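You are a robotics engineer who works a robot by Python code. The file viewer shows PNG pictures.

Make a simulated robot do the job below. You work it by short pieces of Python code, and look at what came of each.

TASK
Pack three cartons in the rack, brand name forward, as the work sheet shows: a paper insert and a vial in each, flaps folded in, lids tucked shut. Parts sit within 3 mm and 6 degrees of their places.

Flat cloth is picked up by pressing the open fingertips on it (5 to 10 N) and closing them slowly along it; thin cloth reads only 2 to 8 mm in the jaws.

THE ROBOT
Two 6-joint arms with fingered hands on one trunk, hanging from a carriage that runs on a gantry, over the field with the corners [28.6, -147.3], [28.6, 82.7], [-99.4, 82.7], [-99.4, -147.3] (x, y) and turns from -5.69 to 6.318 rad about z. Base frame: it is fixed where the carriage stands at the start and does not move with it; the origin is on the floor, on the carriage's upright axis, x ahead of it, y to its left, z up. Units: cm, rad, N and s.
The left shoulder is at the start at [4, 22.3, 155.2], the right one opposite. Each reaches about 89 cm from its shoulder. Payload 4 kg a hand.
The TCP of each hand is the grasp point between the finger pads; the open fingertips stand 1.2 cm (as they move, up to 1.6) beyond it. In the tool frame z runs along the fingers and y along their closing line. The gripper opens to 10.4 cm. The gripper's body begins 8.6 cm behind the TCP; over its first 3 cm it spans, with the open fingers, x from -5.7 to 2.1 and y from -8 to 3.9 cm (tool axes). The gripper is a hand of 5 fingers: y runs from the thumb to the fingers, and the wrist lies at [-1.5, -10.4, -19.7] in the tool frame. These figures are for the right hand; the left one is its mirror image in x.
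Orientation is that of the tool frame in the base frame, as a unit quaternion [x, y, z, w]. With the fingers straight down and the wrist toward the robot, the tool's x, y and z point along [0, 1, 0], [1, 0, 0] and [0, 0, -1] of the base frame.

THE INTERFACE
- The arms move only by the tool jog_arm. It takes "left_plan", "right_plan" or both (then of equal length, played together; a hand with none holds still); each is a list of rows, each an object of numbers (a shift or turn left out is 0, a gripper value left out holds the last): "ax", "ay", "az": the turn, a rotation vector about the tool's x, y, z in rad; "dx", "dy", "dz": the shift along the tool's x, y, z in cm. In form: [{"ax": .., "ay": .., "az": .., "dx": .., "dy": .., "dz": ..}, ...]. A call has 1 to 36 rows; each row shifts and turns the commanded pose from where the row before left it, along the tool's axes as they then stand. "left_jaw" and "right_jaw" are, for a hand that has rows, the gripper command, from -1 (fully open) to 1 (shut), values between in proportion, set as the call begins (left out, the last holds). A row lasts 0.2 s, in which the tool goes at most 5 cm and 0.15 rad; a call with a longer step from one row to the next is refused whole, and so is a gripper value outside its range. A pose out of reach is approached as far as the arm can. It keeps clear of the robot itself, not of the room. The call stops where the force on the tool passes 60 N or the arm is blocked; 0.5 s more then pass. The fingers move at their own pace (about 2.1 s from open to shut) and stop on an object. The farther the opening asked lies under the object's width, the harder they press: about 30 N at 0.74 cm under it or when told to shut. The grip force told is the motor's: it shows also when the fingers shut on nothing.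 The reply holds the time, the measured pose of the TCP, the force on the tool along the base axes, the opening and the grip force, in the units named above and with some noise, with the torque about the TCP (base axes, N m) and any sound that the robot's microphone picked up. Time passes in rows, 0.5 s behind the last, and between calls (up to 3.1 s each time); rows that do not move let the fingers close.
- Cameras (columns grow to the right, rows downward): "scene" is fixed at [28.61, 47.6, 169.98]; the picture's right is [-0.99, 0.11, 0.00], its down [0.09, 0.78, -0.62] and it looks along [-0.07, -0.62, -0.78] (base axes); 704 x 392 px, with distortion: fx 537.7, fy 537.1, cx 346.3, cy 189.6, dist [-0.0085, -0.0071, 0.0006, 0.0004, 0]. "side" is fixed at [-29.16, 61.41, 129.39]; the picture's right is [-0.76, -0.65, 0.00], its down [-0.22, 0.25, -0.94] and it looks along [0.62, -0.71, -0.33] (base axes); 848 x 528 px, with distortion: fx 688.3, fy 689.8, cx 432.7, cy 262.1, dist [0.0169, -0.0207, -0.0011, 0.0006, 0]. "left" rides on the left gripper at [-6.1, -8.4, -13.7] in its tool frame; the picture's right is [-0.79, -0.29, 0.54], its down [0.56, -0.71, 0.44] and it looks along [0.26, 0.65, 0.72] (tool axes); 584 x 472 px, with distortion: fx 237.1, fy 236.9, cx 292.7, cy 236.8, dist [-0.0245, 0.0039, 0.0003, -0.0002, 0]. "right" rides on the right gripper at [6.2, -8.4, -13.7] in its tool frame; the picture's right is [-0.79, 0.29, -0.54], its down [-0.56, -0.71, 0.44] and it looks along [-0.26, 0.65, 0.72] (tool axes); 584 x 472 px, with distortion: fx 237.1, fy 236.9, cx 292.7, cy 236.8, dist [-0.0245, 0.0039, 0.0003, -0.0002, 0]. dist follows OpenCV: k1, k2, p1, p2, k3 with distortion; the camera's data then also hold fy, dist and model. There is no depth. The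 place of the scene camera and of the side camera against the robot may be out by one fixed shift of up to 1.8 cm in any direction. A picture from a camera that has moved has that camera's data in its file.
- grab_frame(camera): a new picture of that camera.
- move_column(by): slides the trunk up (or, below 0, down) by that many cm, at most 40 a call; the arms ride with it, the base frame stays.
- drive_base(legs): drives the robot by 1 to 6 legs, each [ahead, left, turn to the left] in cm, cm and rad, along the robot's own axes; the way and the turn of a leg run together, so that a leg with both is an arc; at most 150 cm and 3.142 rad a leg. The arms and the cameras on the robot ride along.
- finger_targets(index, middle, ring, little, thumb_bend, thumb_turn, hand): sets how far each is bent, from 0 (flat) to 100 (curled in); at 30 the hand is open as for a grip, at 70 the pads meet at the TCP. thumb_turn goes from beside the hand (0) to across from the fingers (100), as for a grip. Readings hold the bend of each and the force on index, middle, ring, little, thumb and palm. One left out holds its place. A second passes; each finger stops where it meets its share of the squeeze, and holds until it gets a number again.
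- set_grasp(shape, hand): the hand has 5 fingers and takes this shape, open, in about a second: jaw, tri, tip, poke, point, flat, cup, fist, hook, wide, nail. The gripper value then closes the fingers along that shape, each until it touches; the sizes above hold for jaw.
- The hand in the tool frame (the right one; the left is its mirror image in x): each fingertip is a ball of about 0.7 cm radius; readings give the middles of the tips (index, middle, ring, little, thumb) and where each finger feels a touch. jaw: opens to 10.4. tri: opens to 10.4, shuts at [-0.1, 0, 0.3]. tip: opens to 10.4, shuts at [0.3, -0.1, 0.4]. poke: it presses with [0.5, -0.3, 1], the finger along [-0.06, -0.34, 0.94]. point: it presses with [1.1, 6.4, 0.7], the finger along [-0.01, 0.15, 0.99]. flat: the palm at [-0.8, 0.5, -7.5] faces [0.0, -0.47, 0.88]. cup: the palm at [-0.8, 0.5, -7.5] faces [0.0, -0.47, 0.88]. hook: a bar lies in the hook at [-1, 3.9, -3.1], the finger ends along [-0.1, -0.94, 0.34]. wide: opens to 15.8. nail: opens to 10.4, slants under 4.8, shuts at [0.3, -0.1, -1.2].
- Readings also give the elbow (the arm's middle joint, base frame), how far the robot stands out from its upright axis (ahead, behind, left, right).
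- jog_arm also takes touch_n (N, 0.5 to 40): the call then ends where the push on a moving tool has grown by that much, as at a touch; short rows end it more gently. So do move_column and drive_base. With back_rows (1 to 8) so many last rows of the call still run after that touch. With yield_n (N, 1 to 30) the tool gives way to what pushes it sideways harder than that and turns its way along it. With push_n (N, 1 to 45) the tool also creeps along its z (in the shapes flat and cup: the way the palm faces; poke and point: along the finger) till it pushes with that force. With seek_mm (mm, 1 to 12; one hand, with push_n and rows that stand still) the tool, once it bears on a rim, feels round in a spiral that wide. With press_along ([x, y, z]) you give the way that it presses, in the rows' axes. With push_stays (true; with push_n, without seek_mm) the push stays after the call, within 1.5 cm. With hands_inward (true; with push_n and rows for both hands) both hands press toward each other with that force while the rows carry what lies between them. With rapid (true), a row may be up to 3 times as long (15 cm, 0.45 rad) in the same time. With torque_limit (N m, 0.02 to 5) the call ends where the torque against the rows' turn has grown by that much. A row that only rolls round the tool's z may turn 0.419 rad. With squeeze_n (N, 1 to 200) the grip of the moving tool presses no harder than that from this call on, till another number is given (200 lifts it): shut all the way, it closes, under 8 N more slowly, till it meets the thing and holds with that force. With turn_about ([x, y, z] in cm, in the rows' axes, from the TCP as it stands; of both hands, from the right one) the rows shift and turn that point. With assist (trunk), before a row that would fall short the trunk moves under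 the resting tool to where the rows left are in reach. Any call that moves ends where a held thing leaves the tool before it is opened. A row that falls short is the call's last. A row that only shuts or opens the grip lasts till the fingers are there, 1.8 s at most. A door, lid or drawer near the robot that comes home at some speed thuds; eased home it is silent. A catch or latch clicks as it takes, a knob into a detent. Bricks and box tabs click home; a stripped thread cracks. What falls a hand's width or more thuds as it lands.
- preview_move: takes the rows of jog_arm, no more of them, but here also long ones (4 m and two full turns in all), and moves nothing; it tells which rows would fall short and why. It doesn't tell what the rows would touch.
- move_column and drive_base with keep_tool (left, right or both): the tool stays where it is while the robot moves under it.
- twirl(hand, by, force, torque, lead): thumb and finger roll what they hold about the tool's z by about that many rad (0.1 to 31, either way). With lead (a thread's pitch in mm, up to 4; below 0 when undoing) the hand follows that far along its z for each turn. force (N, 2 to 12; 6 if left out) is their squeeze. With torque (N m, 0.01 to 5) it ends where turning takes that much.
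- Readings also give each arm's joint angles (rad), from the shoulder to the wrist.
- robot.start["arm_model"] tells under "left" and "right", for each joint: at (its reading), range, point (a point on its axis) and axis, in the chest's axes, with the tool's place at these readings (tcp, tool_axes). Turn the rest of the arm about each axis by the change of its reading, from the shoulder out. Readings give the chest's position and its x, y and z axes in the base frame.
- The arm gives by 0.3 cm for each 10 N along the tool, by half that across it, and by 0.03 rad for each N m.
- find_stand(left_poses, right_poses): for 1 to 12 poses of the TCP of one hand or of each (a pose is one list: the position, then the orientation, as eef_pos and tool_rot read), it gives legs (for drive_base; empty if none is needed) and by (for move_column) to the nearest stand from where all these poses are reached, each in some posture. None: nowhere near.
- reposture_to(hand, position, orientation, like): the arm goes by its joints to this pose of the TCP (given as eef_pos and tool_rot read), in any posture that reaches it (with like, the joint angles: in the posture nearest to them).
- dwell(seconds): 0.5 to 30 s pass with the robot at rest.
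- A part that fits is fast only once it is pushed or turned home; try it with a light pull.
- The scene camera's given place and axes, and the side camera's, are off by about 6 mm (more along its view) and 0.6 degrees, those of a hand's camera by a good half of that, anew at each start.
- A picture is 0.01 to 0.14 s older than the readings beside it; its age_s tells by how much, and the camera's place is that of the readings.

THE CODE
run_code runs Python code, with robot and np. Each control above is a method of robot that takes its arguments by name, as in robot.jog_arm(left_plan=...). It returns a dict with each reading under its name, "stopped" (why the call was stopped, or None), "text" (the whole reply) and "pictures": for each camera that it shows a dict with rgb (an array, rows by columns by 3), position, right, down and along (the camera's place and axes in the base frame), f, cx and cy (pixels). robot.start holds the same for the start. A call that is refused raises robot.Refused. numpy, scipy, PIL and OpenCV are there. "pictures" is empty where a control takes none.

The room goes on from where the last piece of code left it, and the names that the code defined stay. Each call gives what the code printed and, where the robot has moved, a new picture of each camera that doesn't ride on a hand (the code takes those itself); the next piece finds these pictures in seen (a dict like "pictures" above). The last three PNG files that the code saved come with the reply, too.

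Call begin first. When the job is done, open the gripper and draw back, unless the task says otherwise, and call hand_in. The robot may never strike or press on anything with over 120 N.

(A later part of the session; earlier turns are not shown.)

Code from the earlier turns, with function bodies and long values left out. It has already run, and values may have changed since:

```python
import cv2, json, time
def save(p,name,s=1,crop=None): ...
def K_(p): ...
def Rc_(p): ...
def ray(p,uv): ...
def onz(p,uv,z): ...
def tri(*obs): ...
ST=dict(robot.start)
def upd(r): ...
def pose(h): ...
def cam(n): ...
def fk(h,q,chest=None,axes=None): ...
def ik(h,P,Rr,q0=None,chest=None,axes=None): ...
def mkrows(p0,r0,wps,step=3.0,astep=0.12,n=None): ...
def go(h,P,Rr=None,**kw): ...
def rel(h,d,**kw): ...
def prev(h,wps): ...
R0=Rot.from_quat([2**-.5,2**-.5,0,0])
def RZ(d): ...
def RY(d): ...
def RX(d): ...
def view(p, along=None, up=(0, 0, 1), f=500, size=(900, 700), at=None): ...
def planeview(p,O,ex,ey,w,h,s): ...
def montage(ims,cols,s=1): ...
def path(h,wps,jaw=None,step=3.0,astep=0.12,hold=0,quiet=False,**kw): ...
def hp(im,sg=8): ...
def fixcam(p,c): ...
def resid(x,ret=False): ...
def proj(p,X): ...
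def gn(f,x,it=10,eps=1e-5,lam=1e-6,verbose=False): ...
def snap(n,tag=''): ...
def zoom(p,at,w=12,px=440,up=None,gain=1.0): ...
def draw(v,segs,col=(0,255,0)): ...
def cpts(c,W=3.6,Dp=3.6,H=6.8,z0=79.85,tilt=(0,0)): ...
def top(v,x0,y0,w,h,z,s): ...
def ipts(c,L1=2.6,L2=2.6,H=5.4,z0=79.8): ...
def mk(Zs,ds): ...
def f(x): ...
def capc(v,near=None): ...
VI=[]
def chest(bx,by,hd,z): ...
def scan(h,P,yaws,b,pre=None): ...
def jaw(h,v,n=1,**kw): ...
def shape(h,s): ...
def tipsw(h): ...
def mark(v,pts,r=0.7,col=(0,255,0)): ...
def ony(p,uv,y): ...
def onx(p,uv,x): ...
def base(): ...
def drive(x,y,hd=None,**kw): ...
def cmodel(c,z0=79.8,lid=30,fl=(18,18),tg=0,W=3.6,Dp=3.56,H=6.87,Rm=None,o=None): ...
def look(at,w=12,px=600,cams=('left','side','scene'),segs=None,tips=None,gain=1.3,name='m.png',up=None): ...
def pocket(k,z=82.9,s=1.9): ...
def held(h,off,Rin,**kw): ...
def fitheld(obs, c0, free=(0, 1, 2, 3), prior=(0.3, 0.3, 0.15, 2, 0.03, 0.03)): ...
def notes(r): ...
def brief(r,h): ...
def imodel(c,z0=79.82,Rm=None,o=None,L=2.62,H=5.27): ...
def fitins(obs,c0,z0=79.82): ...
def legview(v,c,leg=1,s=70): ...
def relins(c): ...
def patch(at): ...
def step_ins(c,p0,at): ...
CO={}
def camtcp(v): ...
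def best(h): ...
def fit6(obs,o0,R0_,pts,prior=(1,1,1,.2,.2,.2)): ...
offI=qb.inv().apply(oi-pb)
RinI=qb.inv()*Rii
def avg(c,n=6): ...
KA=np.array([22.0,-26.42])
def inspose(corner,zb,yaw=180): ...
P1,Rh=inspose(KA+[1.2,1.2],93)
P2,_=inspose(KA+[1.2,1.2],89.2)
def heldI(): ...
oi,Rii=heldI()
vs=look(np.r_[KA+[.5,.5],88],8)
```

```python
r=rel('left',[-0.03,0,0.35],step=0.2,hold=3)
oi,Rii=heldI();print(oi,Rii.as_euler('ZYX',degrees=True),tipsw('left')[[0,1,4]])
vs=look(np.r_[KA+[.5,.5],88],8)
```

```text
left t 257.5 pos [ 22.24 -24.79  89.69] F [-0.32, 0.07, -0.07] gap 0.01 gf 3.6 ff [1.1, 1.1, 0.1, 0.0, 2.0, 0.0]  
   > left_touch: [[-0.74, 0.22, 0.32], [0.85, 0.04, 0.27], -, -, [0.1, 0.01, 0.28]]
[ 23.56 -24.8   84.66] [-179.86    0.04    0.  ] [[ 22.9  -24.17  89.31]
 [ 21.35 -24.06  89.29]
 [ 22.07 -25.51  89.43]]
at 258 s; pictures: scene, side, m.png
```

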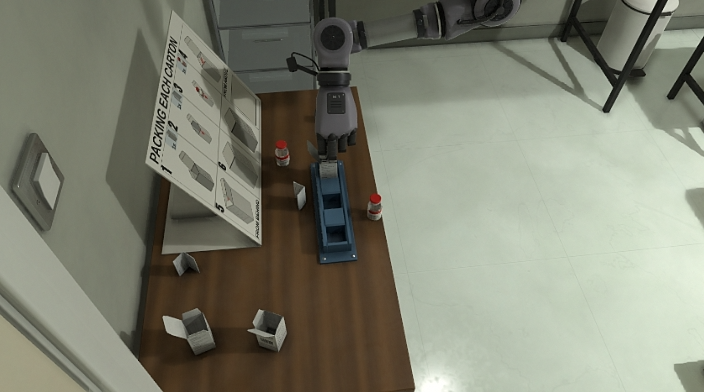

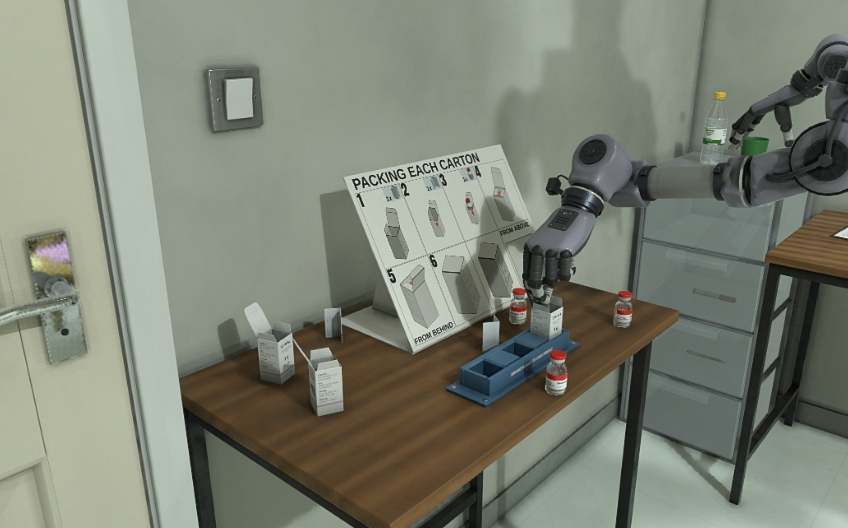

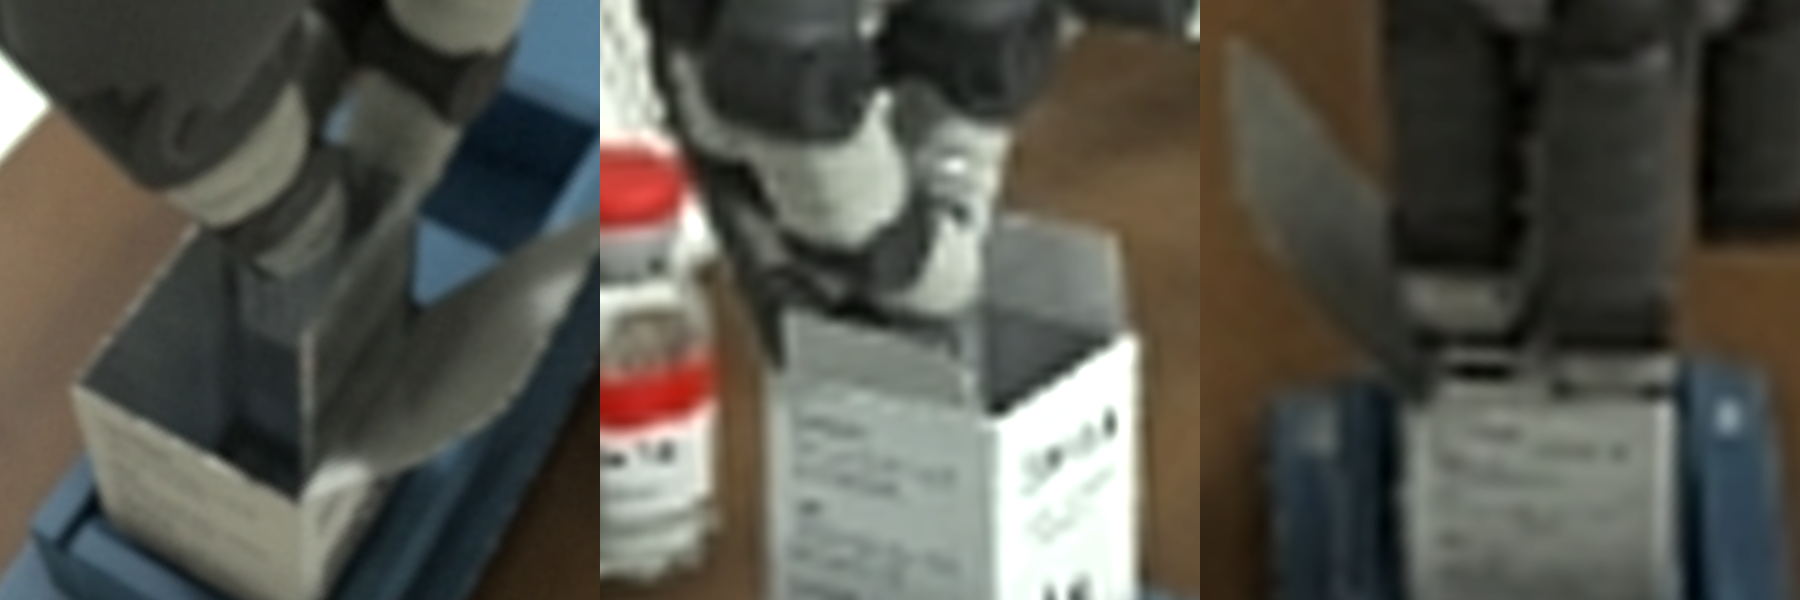

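```python
r=jaw('left',0.85,4);brief(r,'left')
r=rel('left',[0,0,4],step=1)
def camabove(h,xy,zt,Rh):
    o=Rh.apply(CO[h][0]);return np.array([xy[0]-o[0],xy[1]-o[1],zt])
RL=RZ(90)*R0
r=go('left',camabove('left',KA+[.6,.6],92.5,RL),RL,step=1.5,hold=2)
v=snap('left');print(v['position']);TA=v
def topv(v,c,z,w=6,s=100,gain=2.0): return np.clip(planeview(v,[c[0]+w/2,c[1]+w/2,z],[0,-1,0],[-1,0,0],w,w,s).astype(float)*gain,0,255).astype(np.uint8)
def grid(im,s=100,half=1.75):
    im=im.copy();c=im.shape[0]//2;k=int(half*s);cv2.rectangle(im,(c-k,c-k),(c+k,c+k),(0,255,0),1);return im
save(montage([grid(topv(v,KA,87.15)),grid(topv(v,KA,85.6)),grid(topv(v,KA,80.35,gain=3))],3),'m.png')
```

```text
left t 259.3 pos [ 22.24 -24.79  89.68] F [-0.11, 0.06, -0.24] gap 0.8 gf 0.0 ff [0.0, 0.0, 0.1, 0.0, 0.0, 0.0]  
left t 260.5 pos [ 22.24 -24.98  93.97] F [0.6, -1.1, 0.3] gap 0.8 gf 0.0 ff [0.0, 0.0, 0.1, 0.1, 0.0, 0.1]  
left t 262.5 pos [ 16.26 -17.5   92.47] F [-0.69, -0.36, -0.03] gap 0.8 gf 0.1 ff [0.0, 0.1, 0.1, 0.1, 0.1, 0.1]  
[ 22.4  -25.75 106.02]
at 262 s; pictures: scene, side, m.png
```

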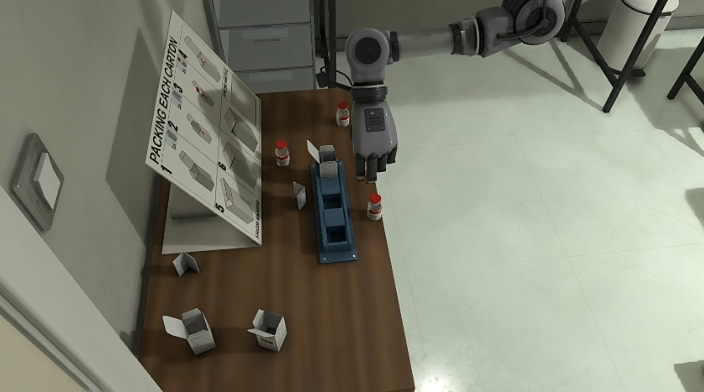

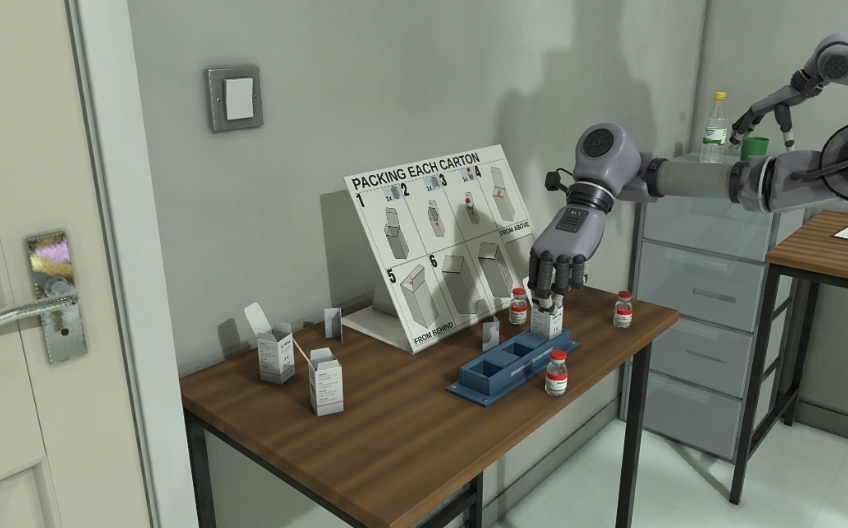

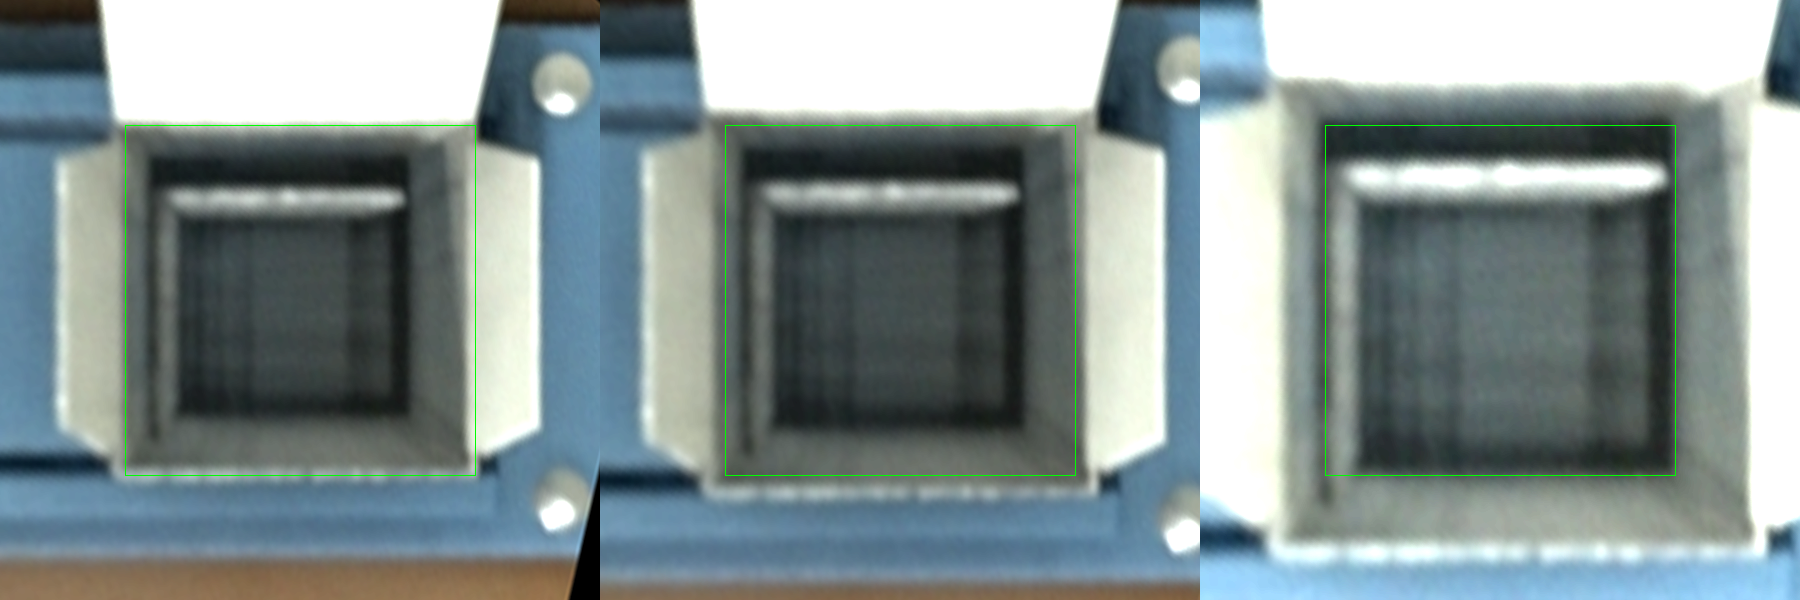

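```python
r=go('left',[18,-22,100],RZ(45)*R0,step=2)
def ft(h,**kw):
    r=upd(robot.finger_targets(hand=h,**kw));return r
shape('left','point');upd(robot.dwell(seconds=1.5));print(ST['left_bend'],ST['left_fingertips'])
def prof(h,c='side',x=0):
    p,q=best(h);v=snap(c);im=planeview(v,p+q.apply([x,12,-13]),q.apply([0,-1,0]),q.apply([0,0,1]),20,16,25)
    for k in range(0,21,2):
        cv2.line(im,(k*25,0),(k*25,400),(0,255,0) if k==12 else (90,120,200),1);cv2.line(im,(0,k*25+25),(500,k*25+25),(0,255,0) if k==12 else (90,120,200),1)
    return im
ims=[prof('left')]
for kw in [dict(thumb_bend=30,thumb_turn=20),dict(index=15),dict(index=0)]:
    ft('left',**kw);upd(robot.dwell(seconds=1.5));print(kw,ST['left_bend'],ST['left_fingertips']);ims.append(prof('left'))
save(montage(ims,4),'m.png')
```

```text
left t 264.3 pos [ 17.98 -21.98 100.14] F [-0.3, -0.1, 0.6] gap 0.8 gf 0.0 ff [0.1, 0.0, 0.0, 0.0, 0.0, 0.0]  
[29.0, 100.0, 100.0, 100.0, 98.0, 87.0] [[-1.12, 5.93, 0.32], [0.97, -0.65, -5.75], [2.6, -1.03, -6.16], [4.23, -1.12, -6.69], [-1.78, 3.06, -2.64]]
{'thumb_bend': 30, 'thumb_turn': 20} [29.0, 100.0, 100.0, 100.0, 77.0, 72.0] [[-1.12, 5.93, 0.32], [0.97, -0.65, -5.75], [2.6, -1.03, -6.16], [4.23, -1.12, -6.69], [-3.65, -0.31, -0.48]]
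{'index': 15} [22.0, 100.0, 100.0, 100.0, 14.0, 56.0] [[-1.21, 6.96, -0.19], [0.97, -0.65, -5.75], [2.6, -1.03, -6.16], [4.23, -1.12, -6.69], [-6.03, -5.03, -1.22]]
{'index': 0} [22.0, 100.0, 100.0, 100.0, 32.0, 41.0] [[-1.19, 6.88, -0.2], [0.97, -0.65, -5.75], [2.6, -1.03, -6.16], [4.23, -1.12, -6.69], [-7.94, -4.98, -2.91]]
at 276 s; pictures: scene, side, m.png
```

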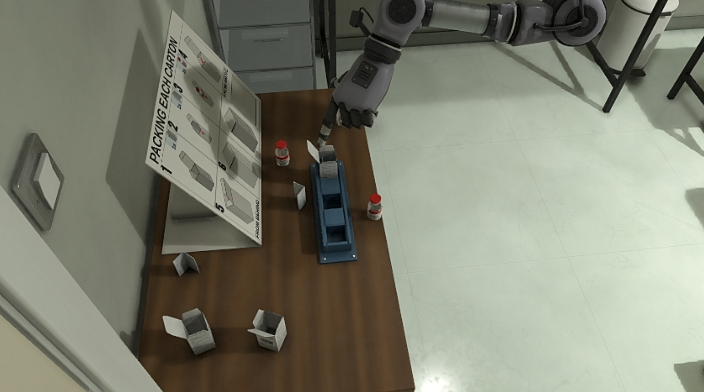

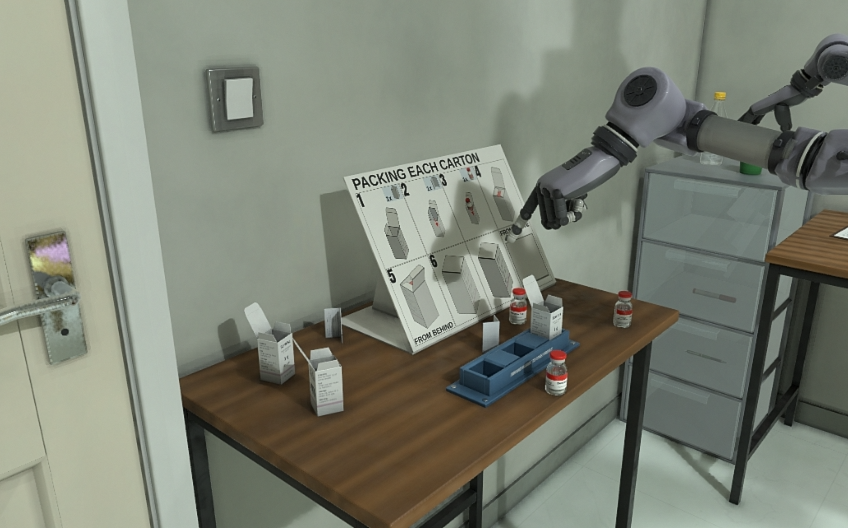

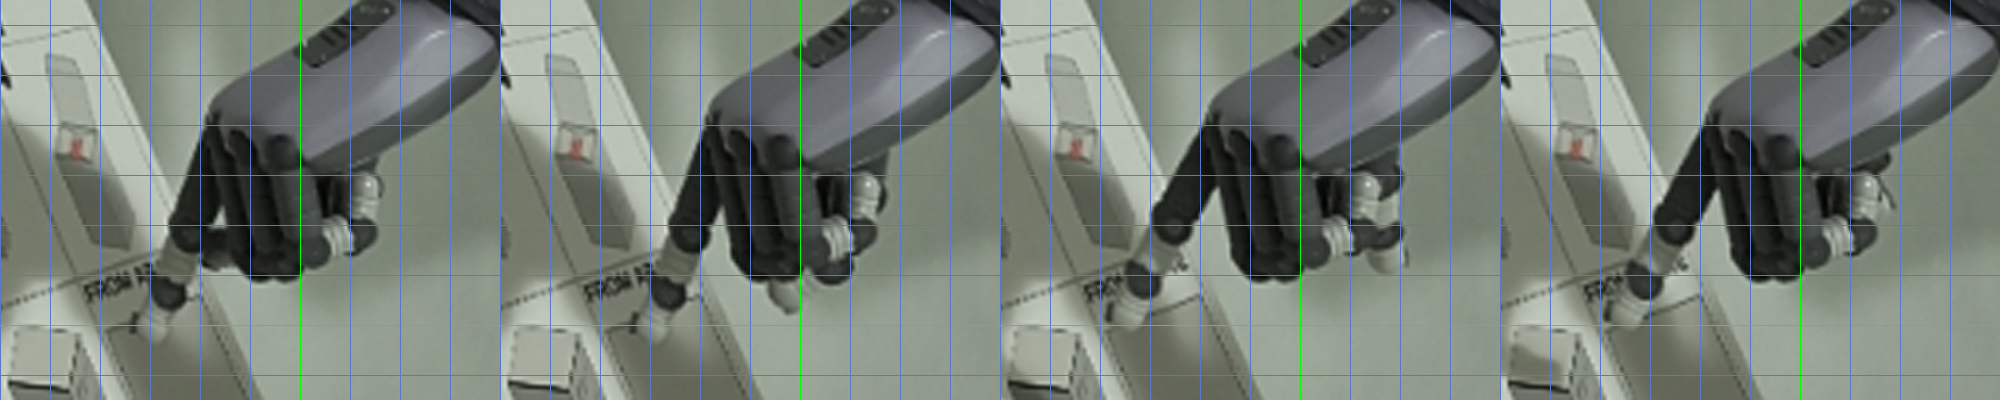

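```python
upd(robot.dwell(seconds=2));print(ST['left_bend'],ST['left_fingertips'])
TIP=np.array([-1.2,6.9,-0.2])
def tipgo(h,X,Rh,tip=None,**kw):
    tip=TIP if tip is None else tip
    return go(h,np.array(X,float)-Rh.apply(tip),Rh,**kw)
def tipnow(h,tip=None):
    p,q=best(h);return p+q.apply(TIP if tip is None else tip)
RN=RZ(45)*RY(20)*R0
r=tipgo('left',[21.9,-26.3,93],RN,step=2)
r=tipgo('left',[21.9,-26.3,87.5],RN,step=1,hold=2);print(tipnow('left'),ST['left_joint angles'])
vs=look(np.r_[KA,87.5],9,tips='left',segs=cmodel([*KA,0],z0=80.27,fl=(15,15)))
```

```text
[22.0, 100.0, 100.0, 100.0, 30.0, 30.0] [[-1.19, 6.88, -0.2], [0.97, -0.65, -5.75], [2.6, -1.03, -6.16], [4.23, -1.12, -6.69], [-9.27, -4.66, -4.06]]
left t 279.2 pos [ 16.55 -30.01  94.95] F [-0.3, 0.6, 0.1] gap 13.25 gf 0.1 ff [0.0, 0.0, 0.0, 0.0, 0.0, 0.0]  
left t 280.9 pos [ 16.44 -29.97  89.65] F [0.14, -0.07, -0.73] gap 12.95 gf 0.1 ff [0.0, 0.0, 0.0, 0.0, 0.0, 0.1]  
[ 21.86 -26.17  87.55] [-0.138, 0.161, 0.0, 1.721, -0.061, -1.377, 0.845]
at 281 s; pictures: scene, side, m.png
```

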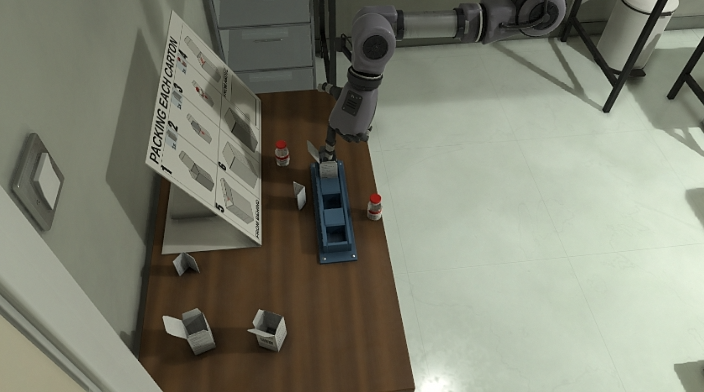

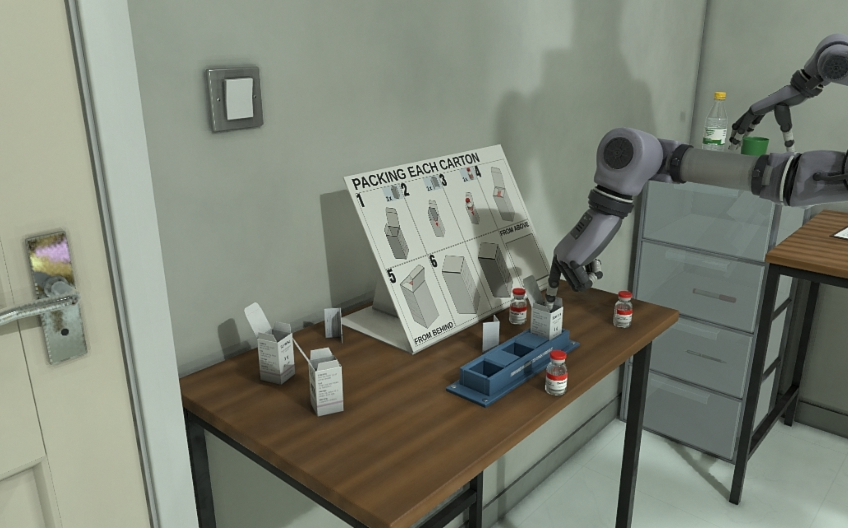

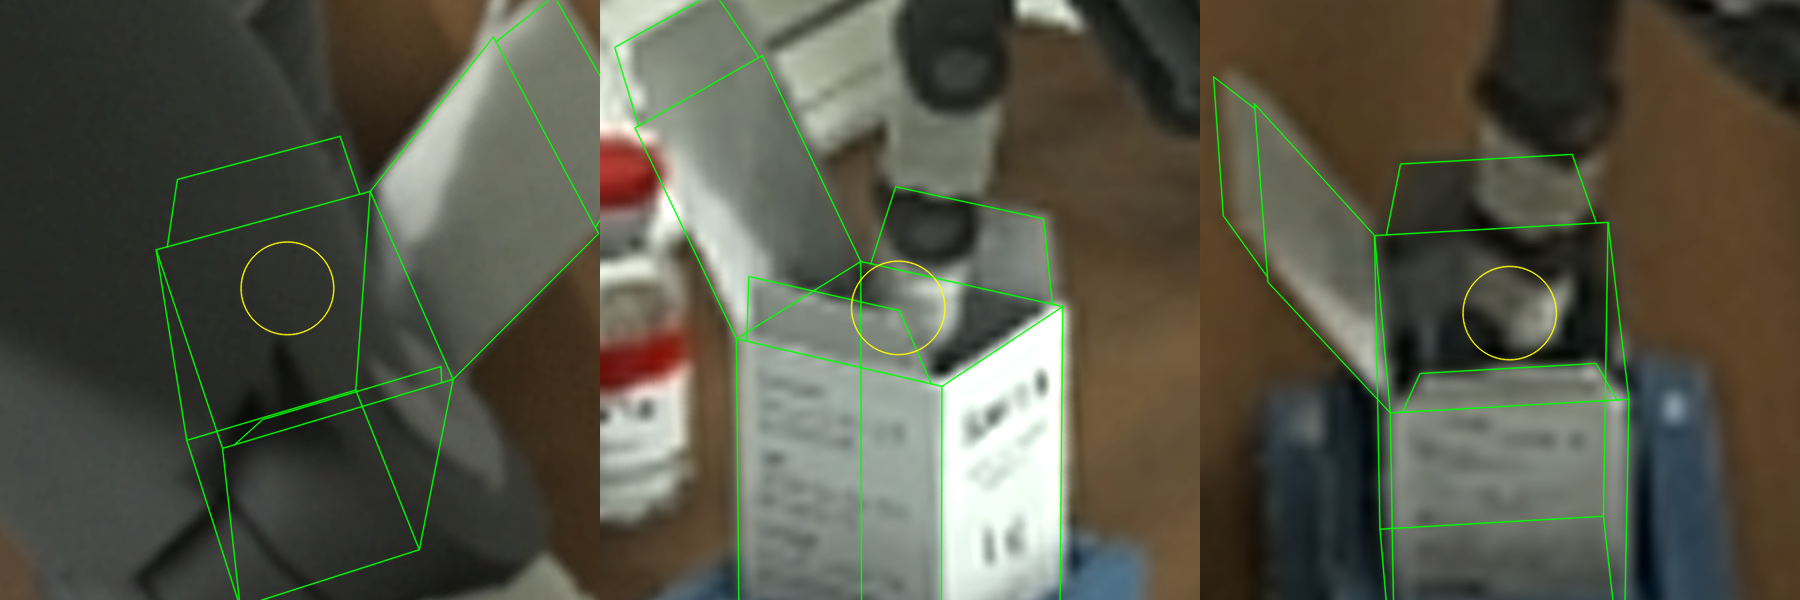

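```python
def fstat(h): return max(ST[h+'_finger forces'])
def creep(h,d,n,lim=0.5,tip=None):
    for i in range(n):
        r=rel(h,d,step=1,quiet=False) if False else upd(robot.jog_arm(**{h+'_plan':mkrows(np.zeros(3),pose(h)[1],[(np.array(d,float),None)],step=.25)}))
        if fstat(h)>lim: break
    print('creep',i+1,'of',n,'tip',tipnow(h,tip),'ff',ST[h+'_finger forces'],r.get(h+'_touch'),[l for l in notes(r) if 'touch' not in l]);return fstat(h)>lim
hit=creep('left',[0,0,-0.45],8)
if not hit:
    hit=creep('left',[0.1,0.07,0],12)
```

```text
creep 8 of 8 tip [ 21.7  -26.05  83.91] ff [0.1, 0.0, 0.0, 0.0, 0.0, 0.1] None []
creep 12 of 12 tip [ 22.81 -25.39  83.94] ff [0.6, 0.0, 0.0, 0.0, 0.1, 0.0] [[-1.12, 7.67, -0.04], None, None, None, None] []
at 293 s; pictures: scene, side
```

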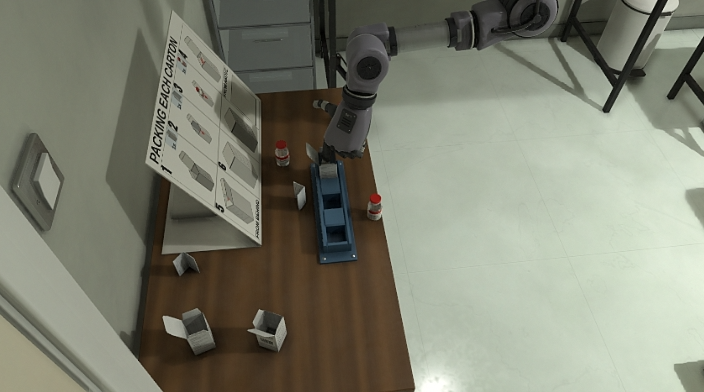

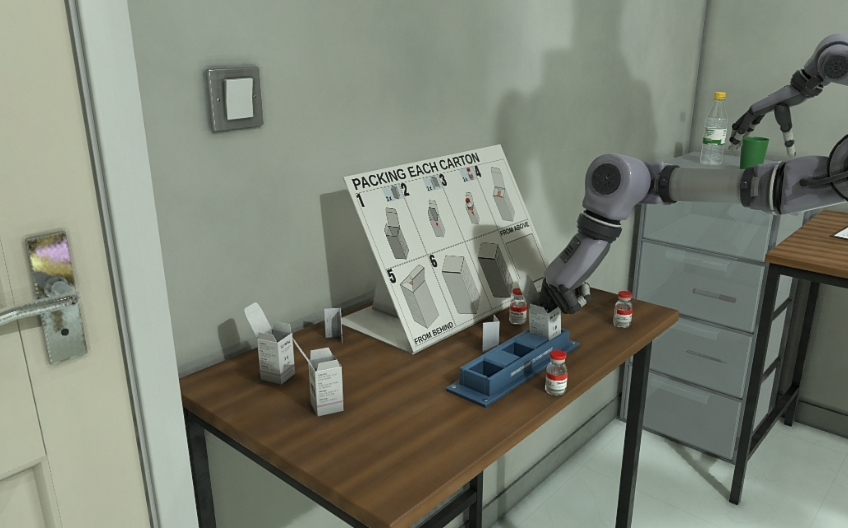

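```python
r=rel('left',[-0.75,-0.65,0],step=0.15)
r=rel('left',[0,0,9],step=1)
r=go('left',[16,-20,96],RZ(60)*R0,step=2)
shape('left','tri');jaw('left',0.2,10)
def inspect(K,zs=(87.15,85.6,80.35),zt=92.5,d=(.6,.6),name='m.png'):
    r=go('left',camabove('left',K+np.array(d),zt,RL),RL,step=1.5,hold=2,quiet=True)
    v=snap('left');print(v['position'])
    save(montage([grid(topv(v,K,z,gain=g)) for z,g in zip(zs,(1.8,2.2,3))],3),name);return v
v=inspect(KA)
```

```text
left t 295.2 pos [ 16.71 -29.69  86.05] F [-0.3, 0.2, 1.0] gap 12.8 gf 0.1 ff [0.1, 0.0, 0.0, 0.0, 0.0, 0.1]  
left t 297.5 pos [ 16.69 -29.68  95.18] F [-0.9, -0.6, -0.4] gap 13.31 gf 0.0 ff [0.0, 0.0, 0.0, 0.0, 0.0, 0.0]  
left t 299.0 pos [ 16.28 -19.89  96.12] F [-0.1, -0.9, 0.0] gap 13.68 gf 0.1 ff [0.0, 0.1, 0.0, 0.0, 0.1, 0.0]  
left t 305.0 pos [ 16.1  -17.37  92.27] F [-0.12, 0.28, -0.09] gap 4.05 gf 0.1 ff [0.0, 0.0, 0.0, 0.1, 0.1, 0.1]  
[ 22.37 -25.94 105.93]
at 305 s; pictures: scene, side, m.png
```

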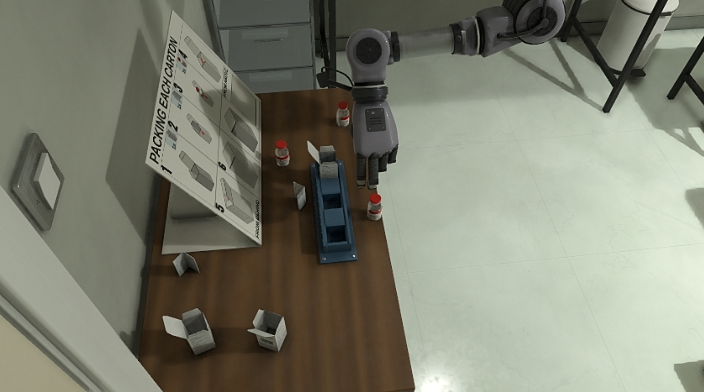

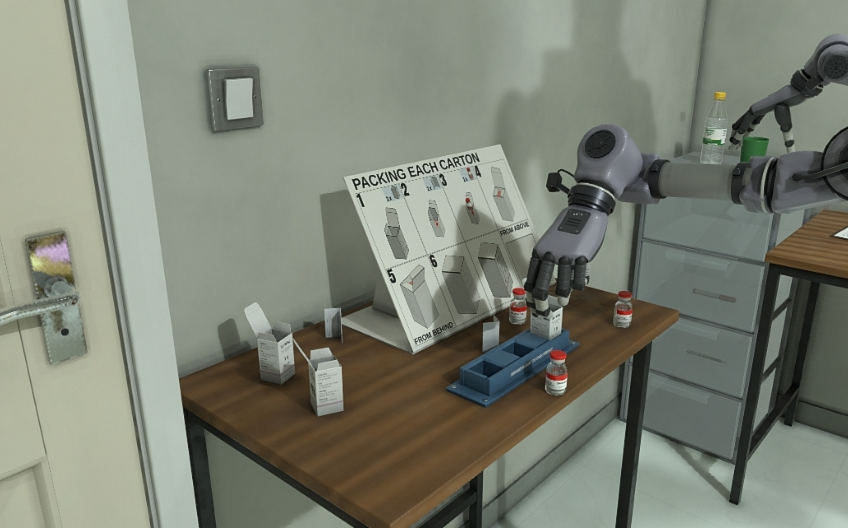

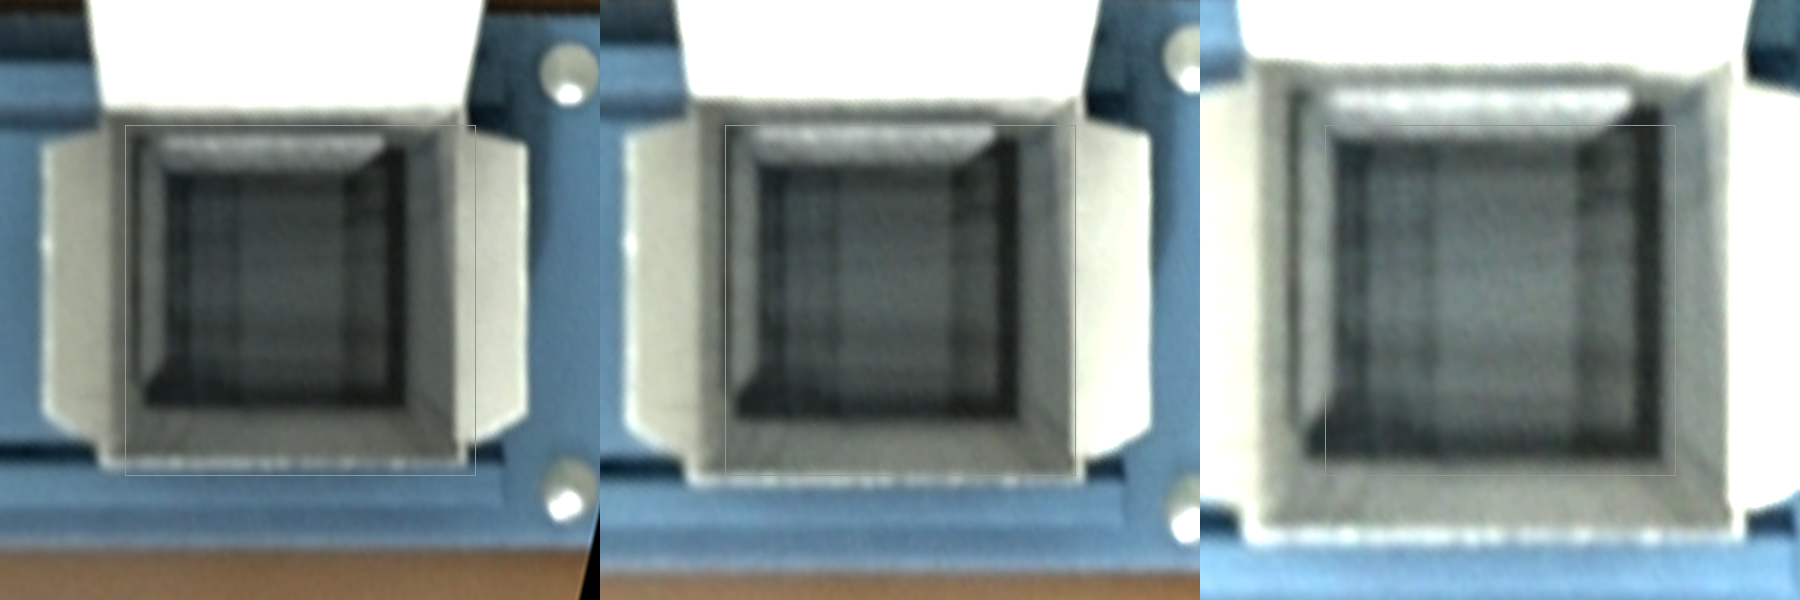

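```python
def finger_out(h):
    shape(h,'point');upd(robot.dwell(seconds=1.5))
    for i in range(8):
        ft(h,index=20,thumb_bend=15,thumb_turn=58);upd(robot.dwell(seconds=1))
        b=ST[h+'_bend']
        if b[4]<22 and abs(b[5]-58)<6: break
    print(ST[h+'_bend'],ST[h+'_fingertips'])
r=go('left',[17,-24,98],RZ(60)*R0,step=2,quiet=True)
finger_out('left')
KA=np.array([22.08,-26.28])
r=tipgo('left',np.r_[KA+[0,0],93],RN,step=2,quiet=True)
r=tipgo('left',np.r_[KA+[0,0],87.5],RN,step=1,hold=2,quiet=True);e=np.r_[KA,87.5]-tipnow('left');print(e)
r=rel('left',e,hold=1,quiet=True)
hit=creep('left',[0,0,-0.5],8)
if not hit:
    hit=creep('left',[0.02,0.1,0],13,lim=0.8);rel('left',[0,-0.5,0],step=.15,quiet=True)
    hit=creep('left',[0.1,0.0,0],10,lim=0.8);rel('left',[-0.3,0,0],step=.15,quiet=True)
    hit=creep('left',[0.07,0.1,0],8,lim=1.0)
    vs=look(np.r_[KA,87.5],9,tips='left',segs=cmodel([*KA,0],z0=80.27,fl=(15,15)))
```

```text
[25.0, 100.0, 100.0, 100.0, 11.0, 56.0] [[-1.21, 6.79, -0.19], [0.99, -0.86, -5.71], [2.59, -1.01, -6.28], [4.3, -1.07, -6.74], [-6.13, -7.06, -1.99]]
left t 321.5 pos [ 16.69 -30.01  89.74] F [0.1, 0.14, 0.02] gap 13.21 gf 0.0 ff [0.1, 0.0, 0.1, 0.1, 0.0, 0.0]  
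[ 0.04 -0.08 -0.02]
creep 8 of 8 tip [ 22.23 -26.26  83.34] ff [0.0, 0.1, 0.0, 0.0, 0.0, 0.0] None []
creep 11 of 13 tip [ 22.39 -25.22  83.39] ff [2.2, 0.0, 0.0, 0.0, 0.0, 0.0] [[-0.82, 7.29, -0.54], None, None, None, None] []
creep 10 of 10 tip [ 23.36 -25.55  83.18] ff [0.5, 0.0, 0.0, 0.1, 0.1, 0.0] [[-1.61, 6.68, -0.27], None, None, None, None] []
creep 7 of 8 tip [ 23.48 -24.92  83.29] ff [2.3, 0.0, 0.0, 0.1, 0.0, 0.1] [[-1.59, 6.72, -0.23], None, None, None, None] []
at 344 s; pictures: scene, side, m.png
```

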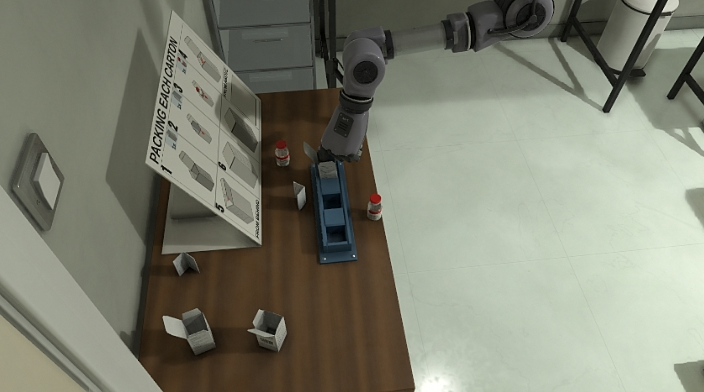

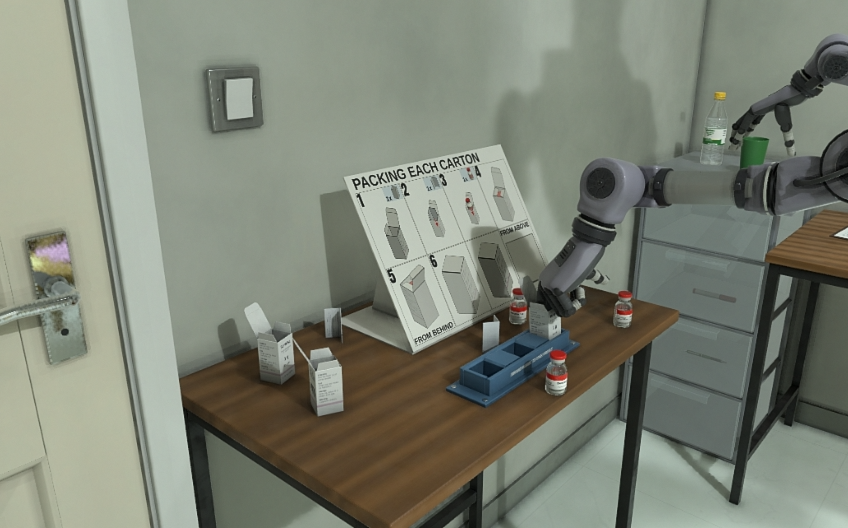

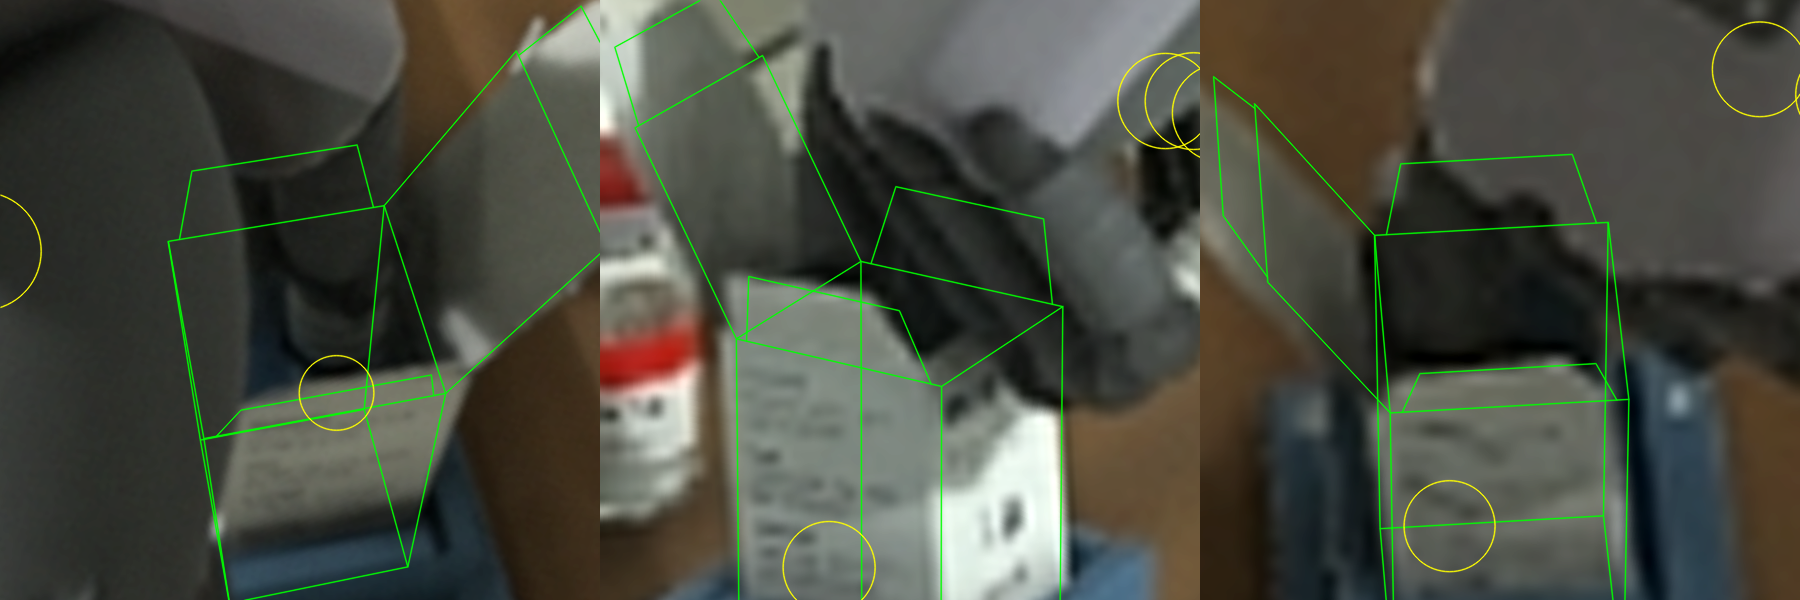

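```python
r=rel('left',[-1.2,-1.2,0],step=0.15)
r=rel('left',[0,0,9.5],step=0.8)
r=go('left',[16,-20,96],RZ(60)*R0,step=2,quiet=True)
shape('left','tri');jaw('left',0.2,10)
v=inspect(KA,d=(0.3,1.3))
```

```text
left t 346.5 pos [ 16.98 -29.98  85.33] F [-0.1, 0.2, -0.5] gap 12.82 gf 0.1 ff [0.1, 0.0, 0.1, 0.0, 0.0, 0.0]  
left t 349.4 pos [ 16.98 -29.94  94.92] F [-1.3, 0.6, 0.1] gap 12.8 gf 0.0 ff [0.0, 0.0, 0.0, 0.0, 0.0, 0.0]  
left t 357.2 pos [ 15.92 -16.61  92.4 ] F [0.13, 0.13, -0.32] gap 4.2 gf 0.0 ff [0.1, 0.1, 0.0, 0.1, 0.1, 0.0]  
[ 22.21 -25.03 106.21]
at 357 s; pictures: scene, side, m.png
```

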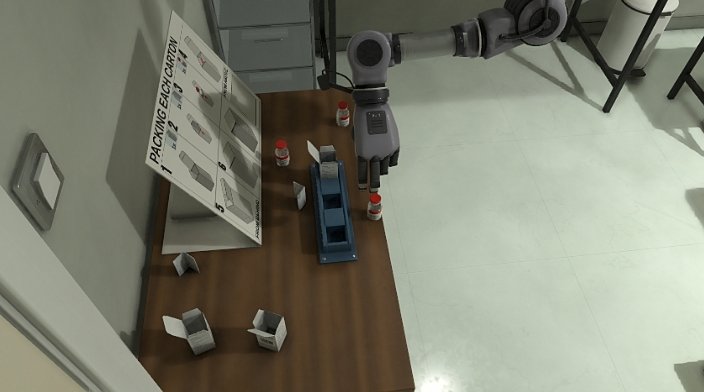

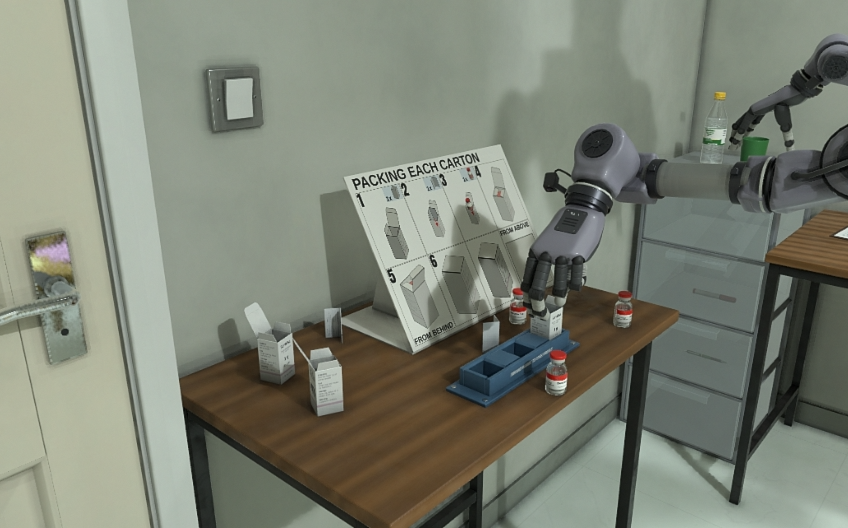

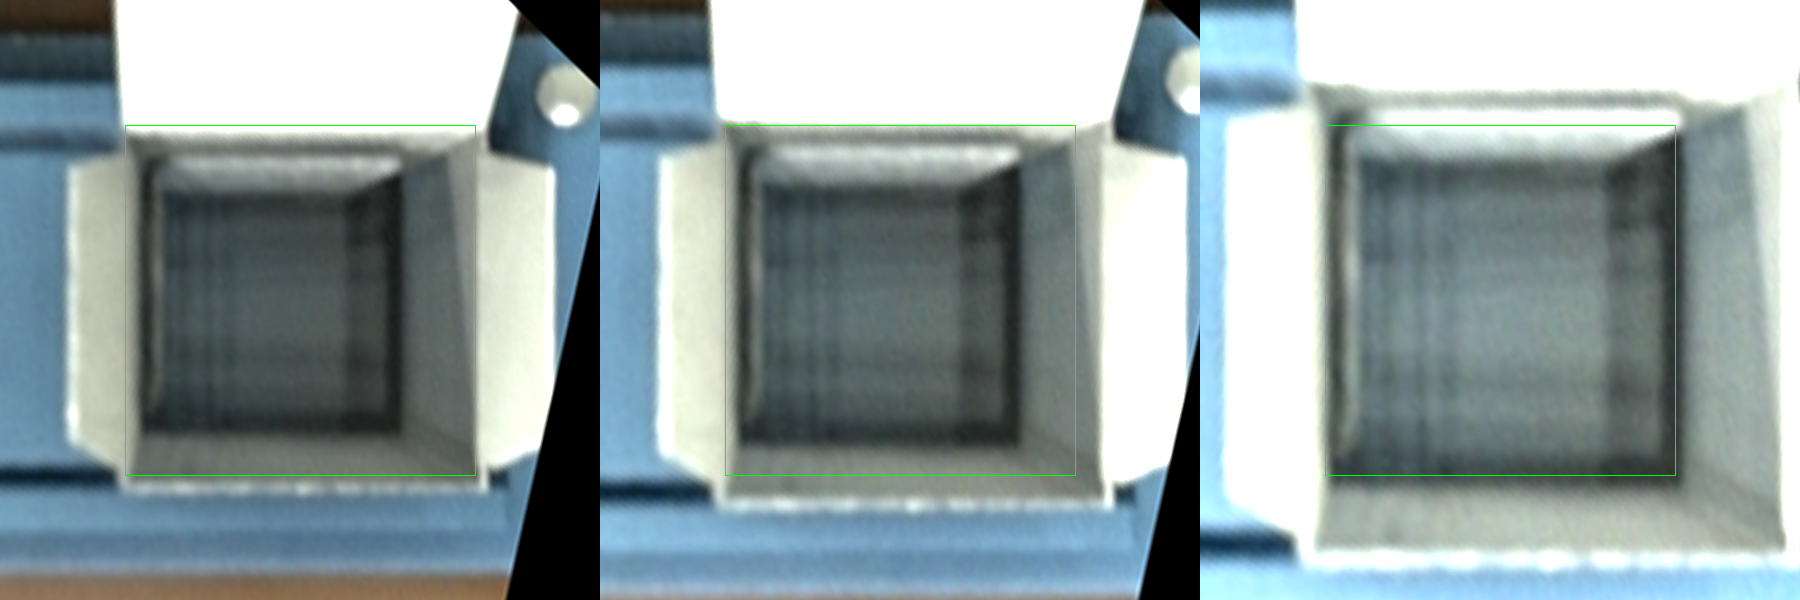

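```python
KA=np.array([22.02,-26.33])
def circ(c,z,r,n=16): 
    a=np.linspace(0,2*np.pi,n+1);P=np.c_[c[0]+r*np.cos(a),c[1]+r*np.sin(a),np.full(n+1,z)];return [(P[i],P[i+1]) for i in range(n)]
def vmodel(c,z0=79.82): return circ(c,z0,1.5)+circ(c,z0+4.0,1.5)+circ(c,z0+5.98,1.1)+circ(c,z0+5.5,1.1)
VOFF=np.array([0.15,0.1,0])
V=VI[0][:2]
def fine(h,P,Rh=None,tip=np.zeros(3),n=2,tol=0.06):
    # fused pose estimate, then a purely relative correction
    p,q=best(h);e=np.array(P,float)-(p+q.apply(tip))
    if np.linalg.norm(e)>tol: rel(h,e,hold=1,quiet=True,step=0.5)
    return e
jaw('left',0.2,3)
r=go('left',np.r_[V,90]-RL.apply(VOFF),RL,step=1.5,hold=1)
r=go('left',np.r_[V,87.6]-RL.apply(VOFF),RL,step=1,hold=2);print(fine('left',np.r_[V,87.6],tip=VOFF),ST['left_joint angles'])
vs=look(np.r_[V,85],9,tips='left',segs=vmodel(V))
```

```text
left t 358.9 pos [ 13.88 -15.8   90.09] F [0.9, 1.4, 1.3] gap 4.2 gf 0.0 ff [0.0, 0.1, 0.1, 0.0, 0.0, 0.0]  
left t 360.0 pos [ 13.71 -16.08  87.86] F [-0.15, 0.18, -0.45] gap 4.2 gf 0.1 ff [0.0, 0.1, 0.0, 0.0, 0.0, 0.0]  
[ 0.09  0.12 -0.17] [-0.129, 0.272, 0.0, 1.45, -0.382, -1.363, 1.703]
at 361 s; pictures: scene, side, m.png
```

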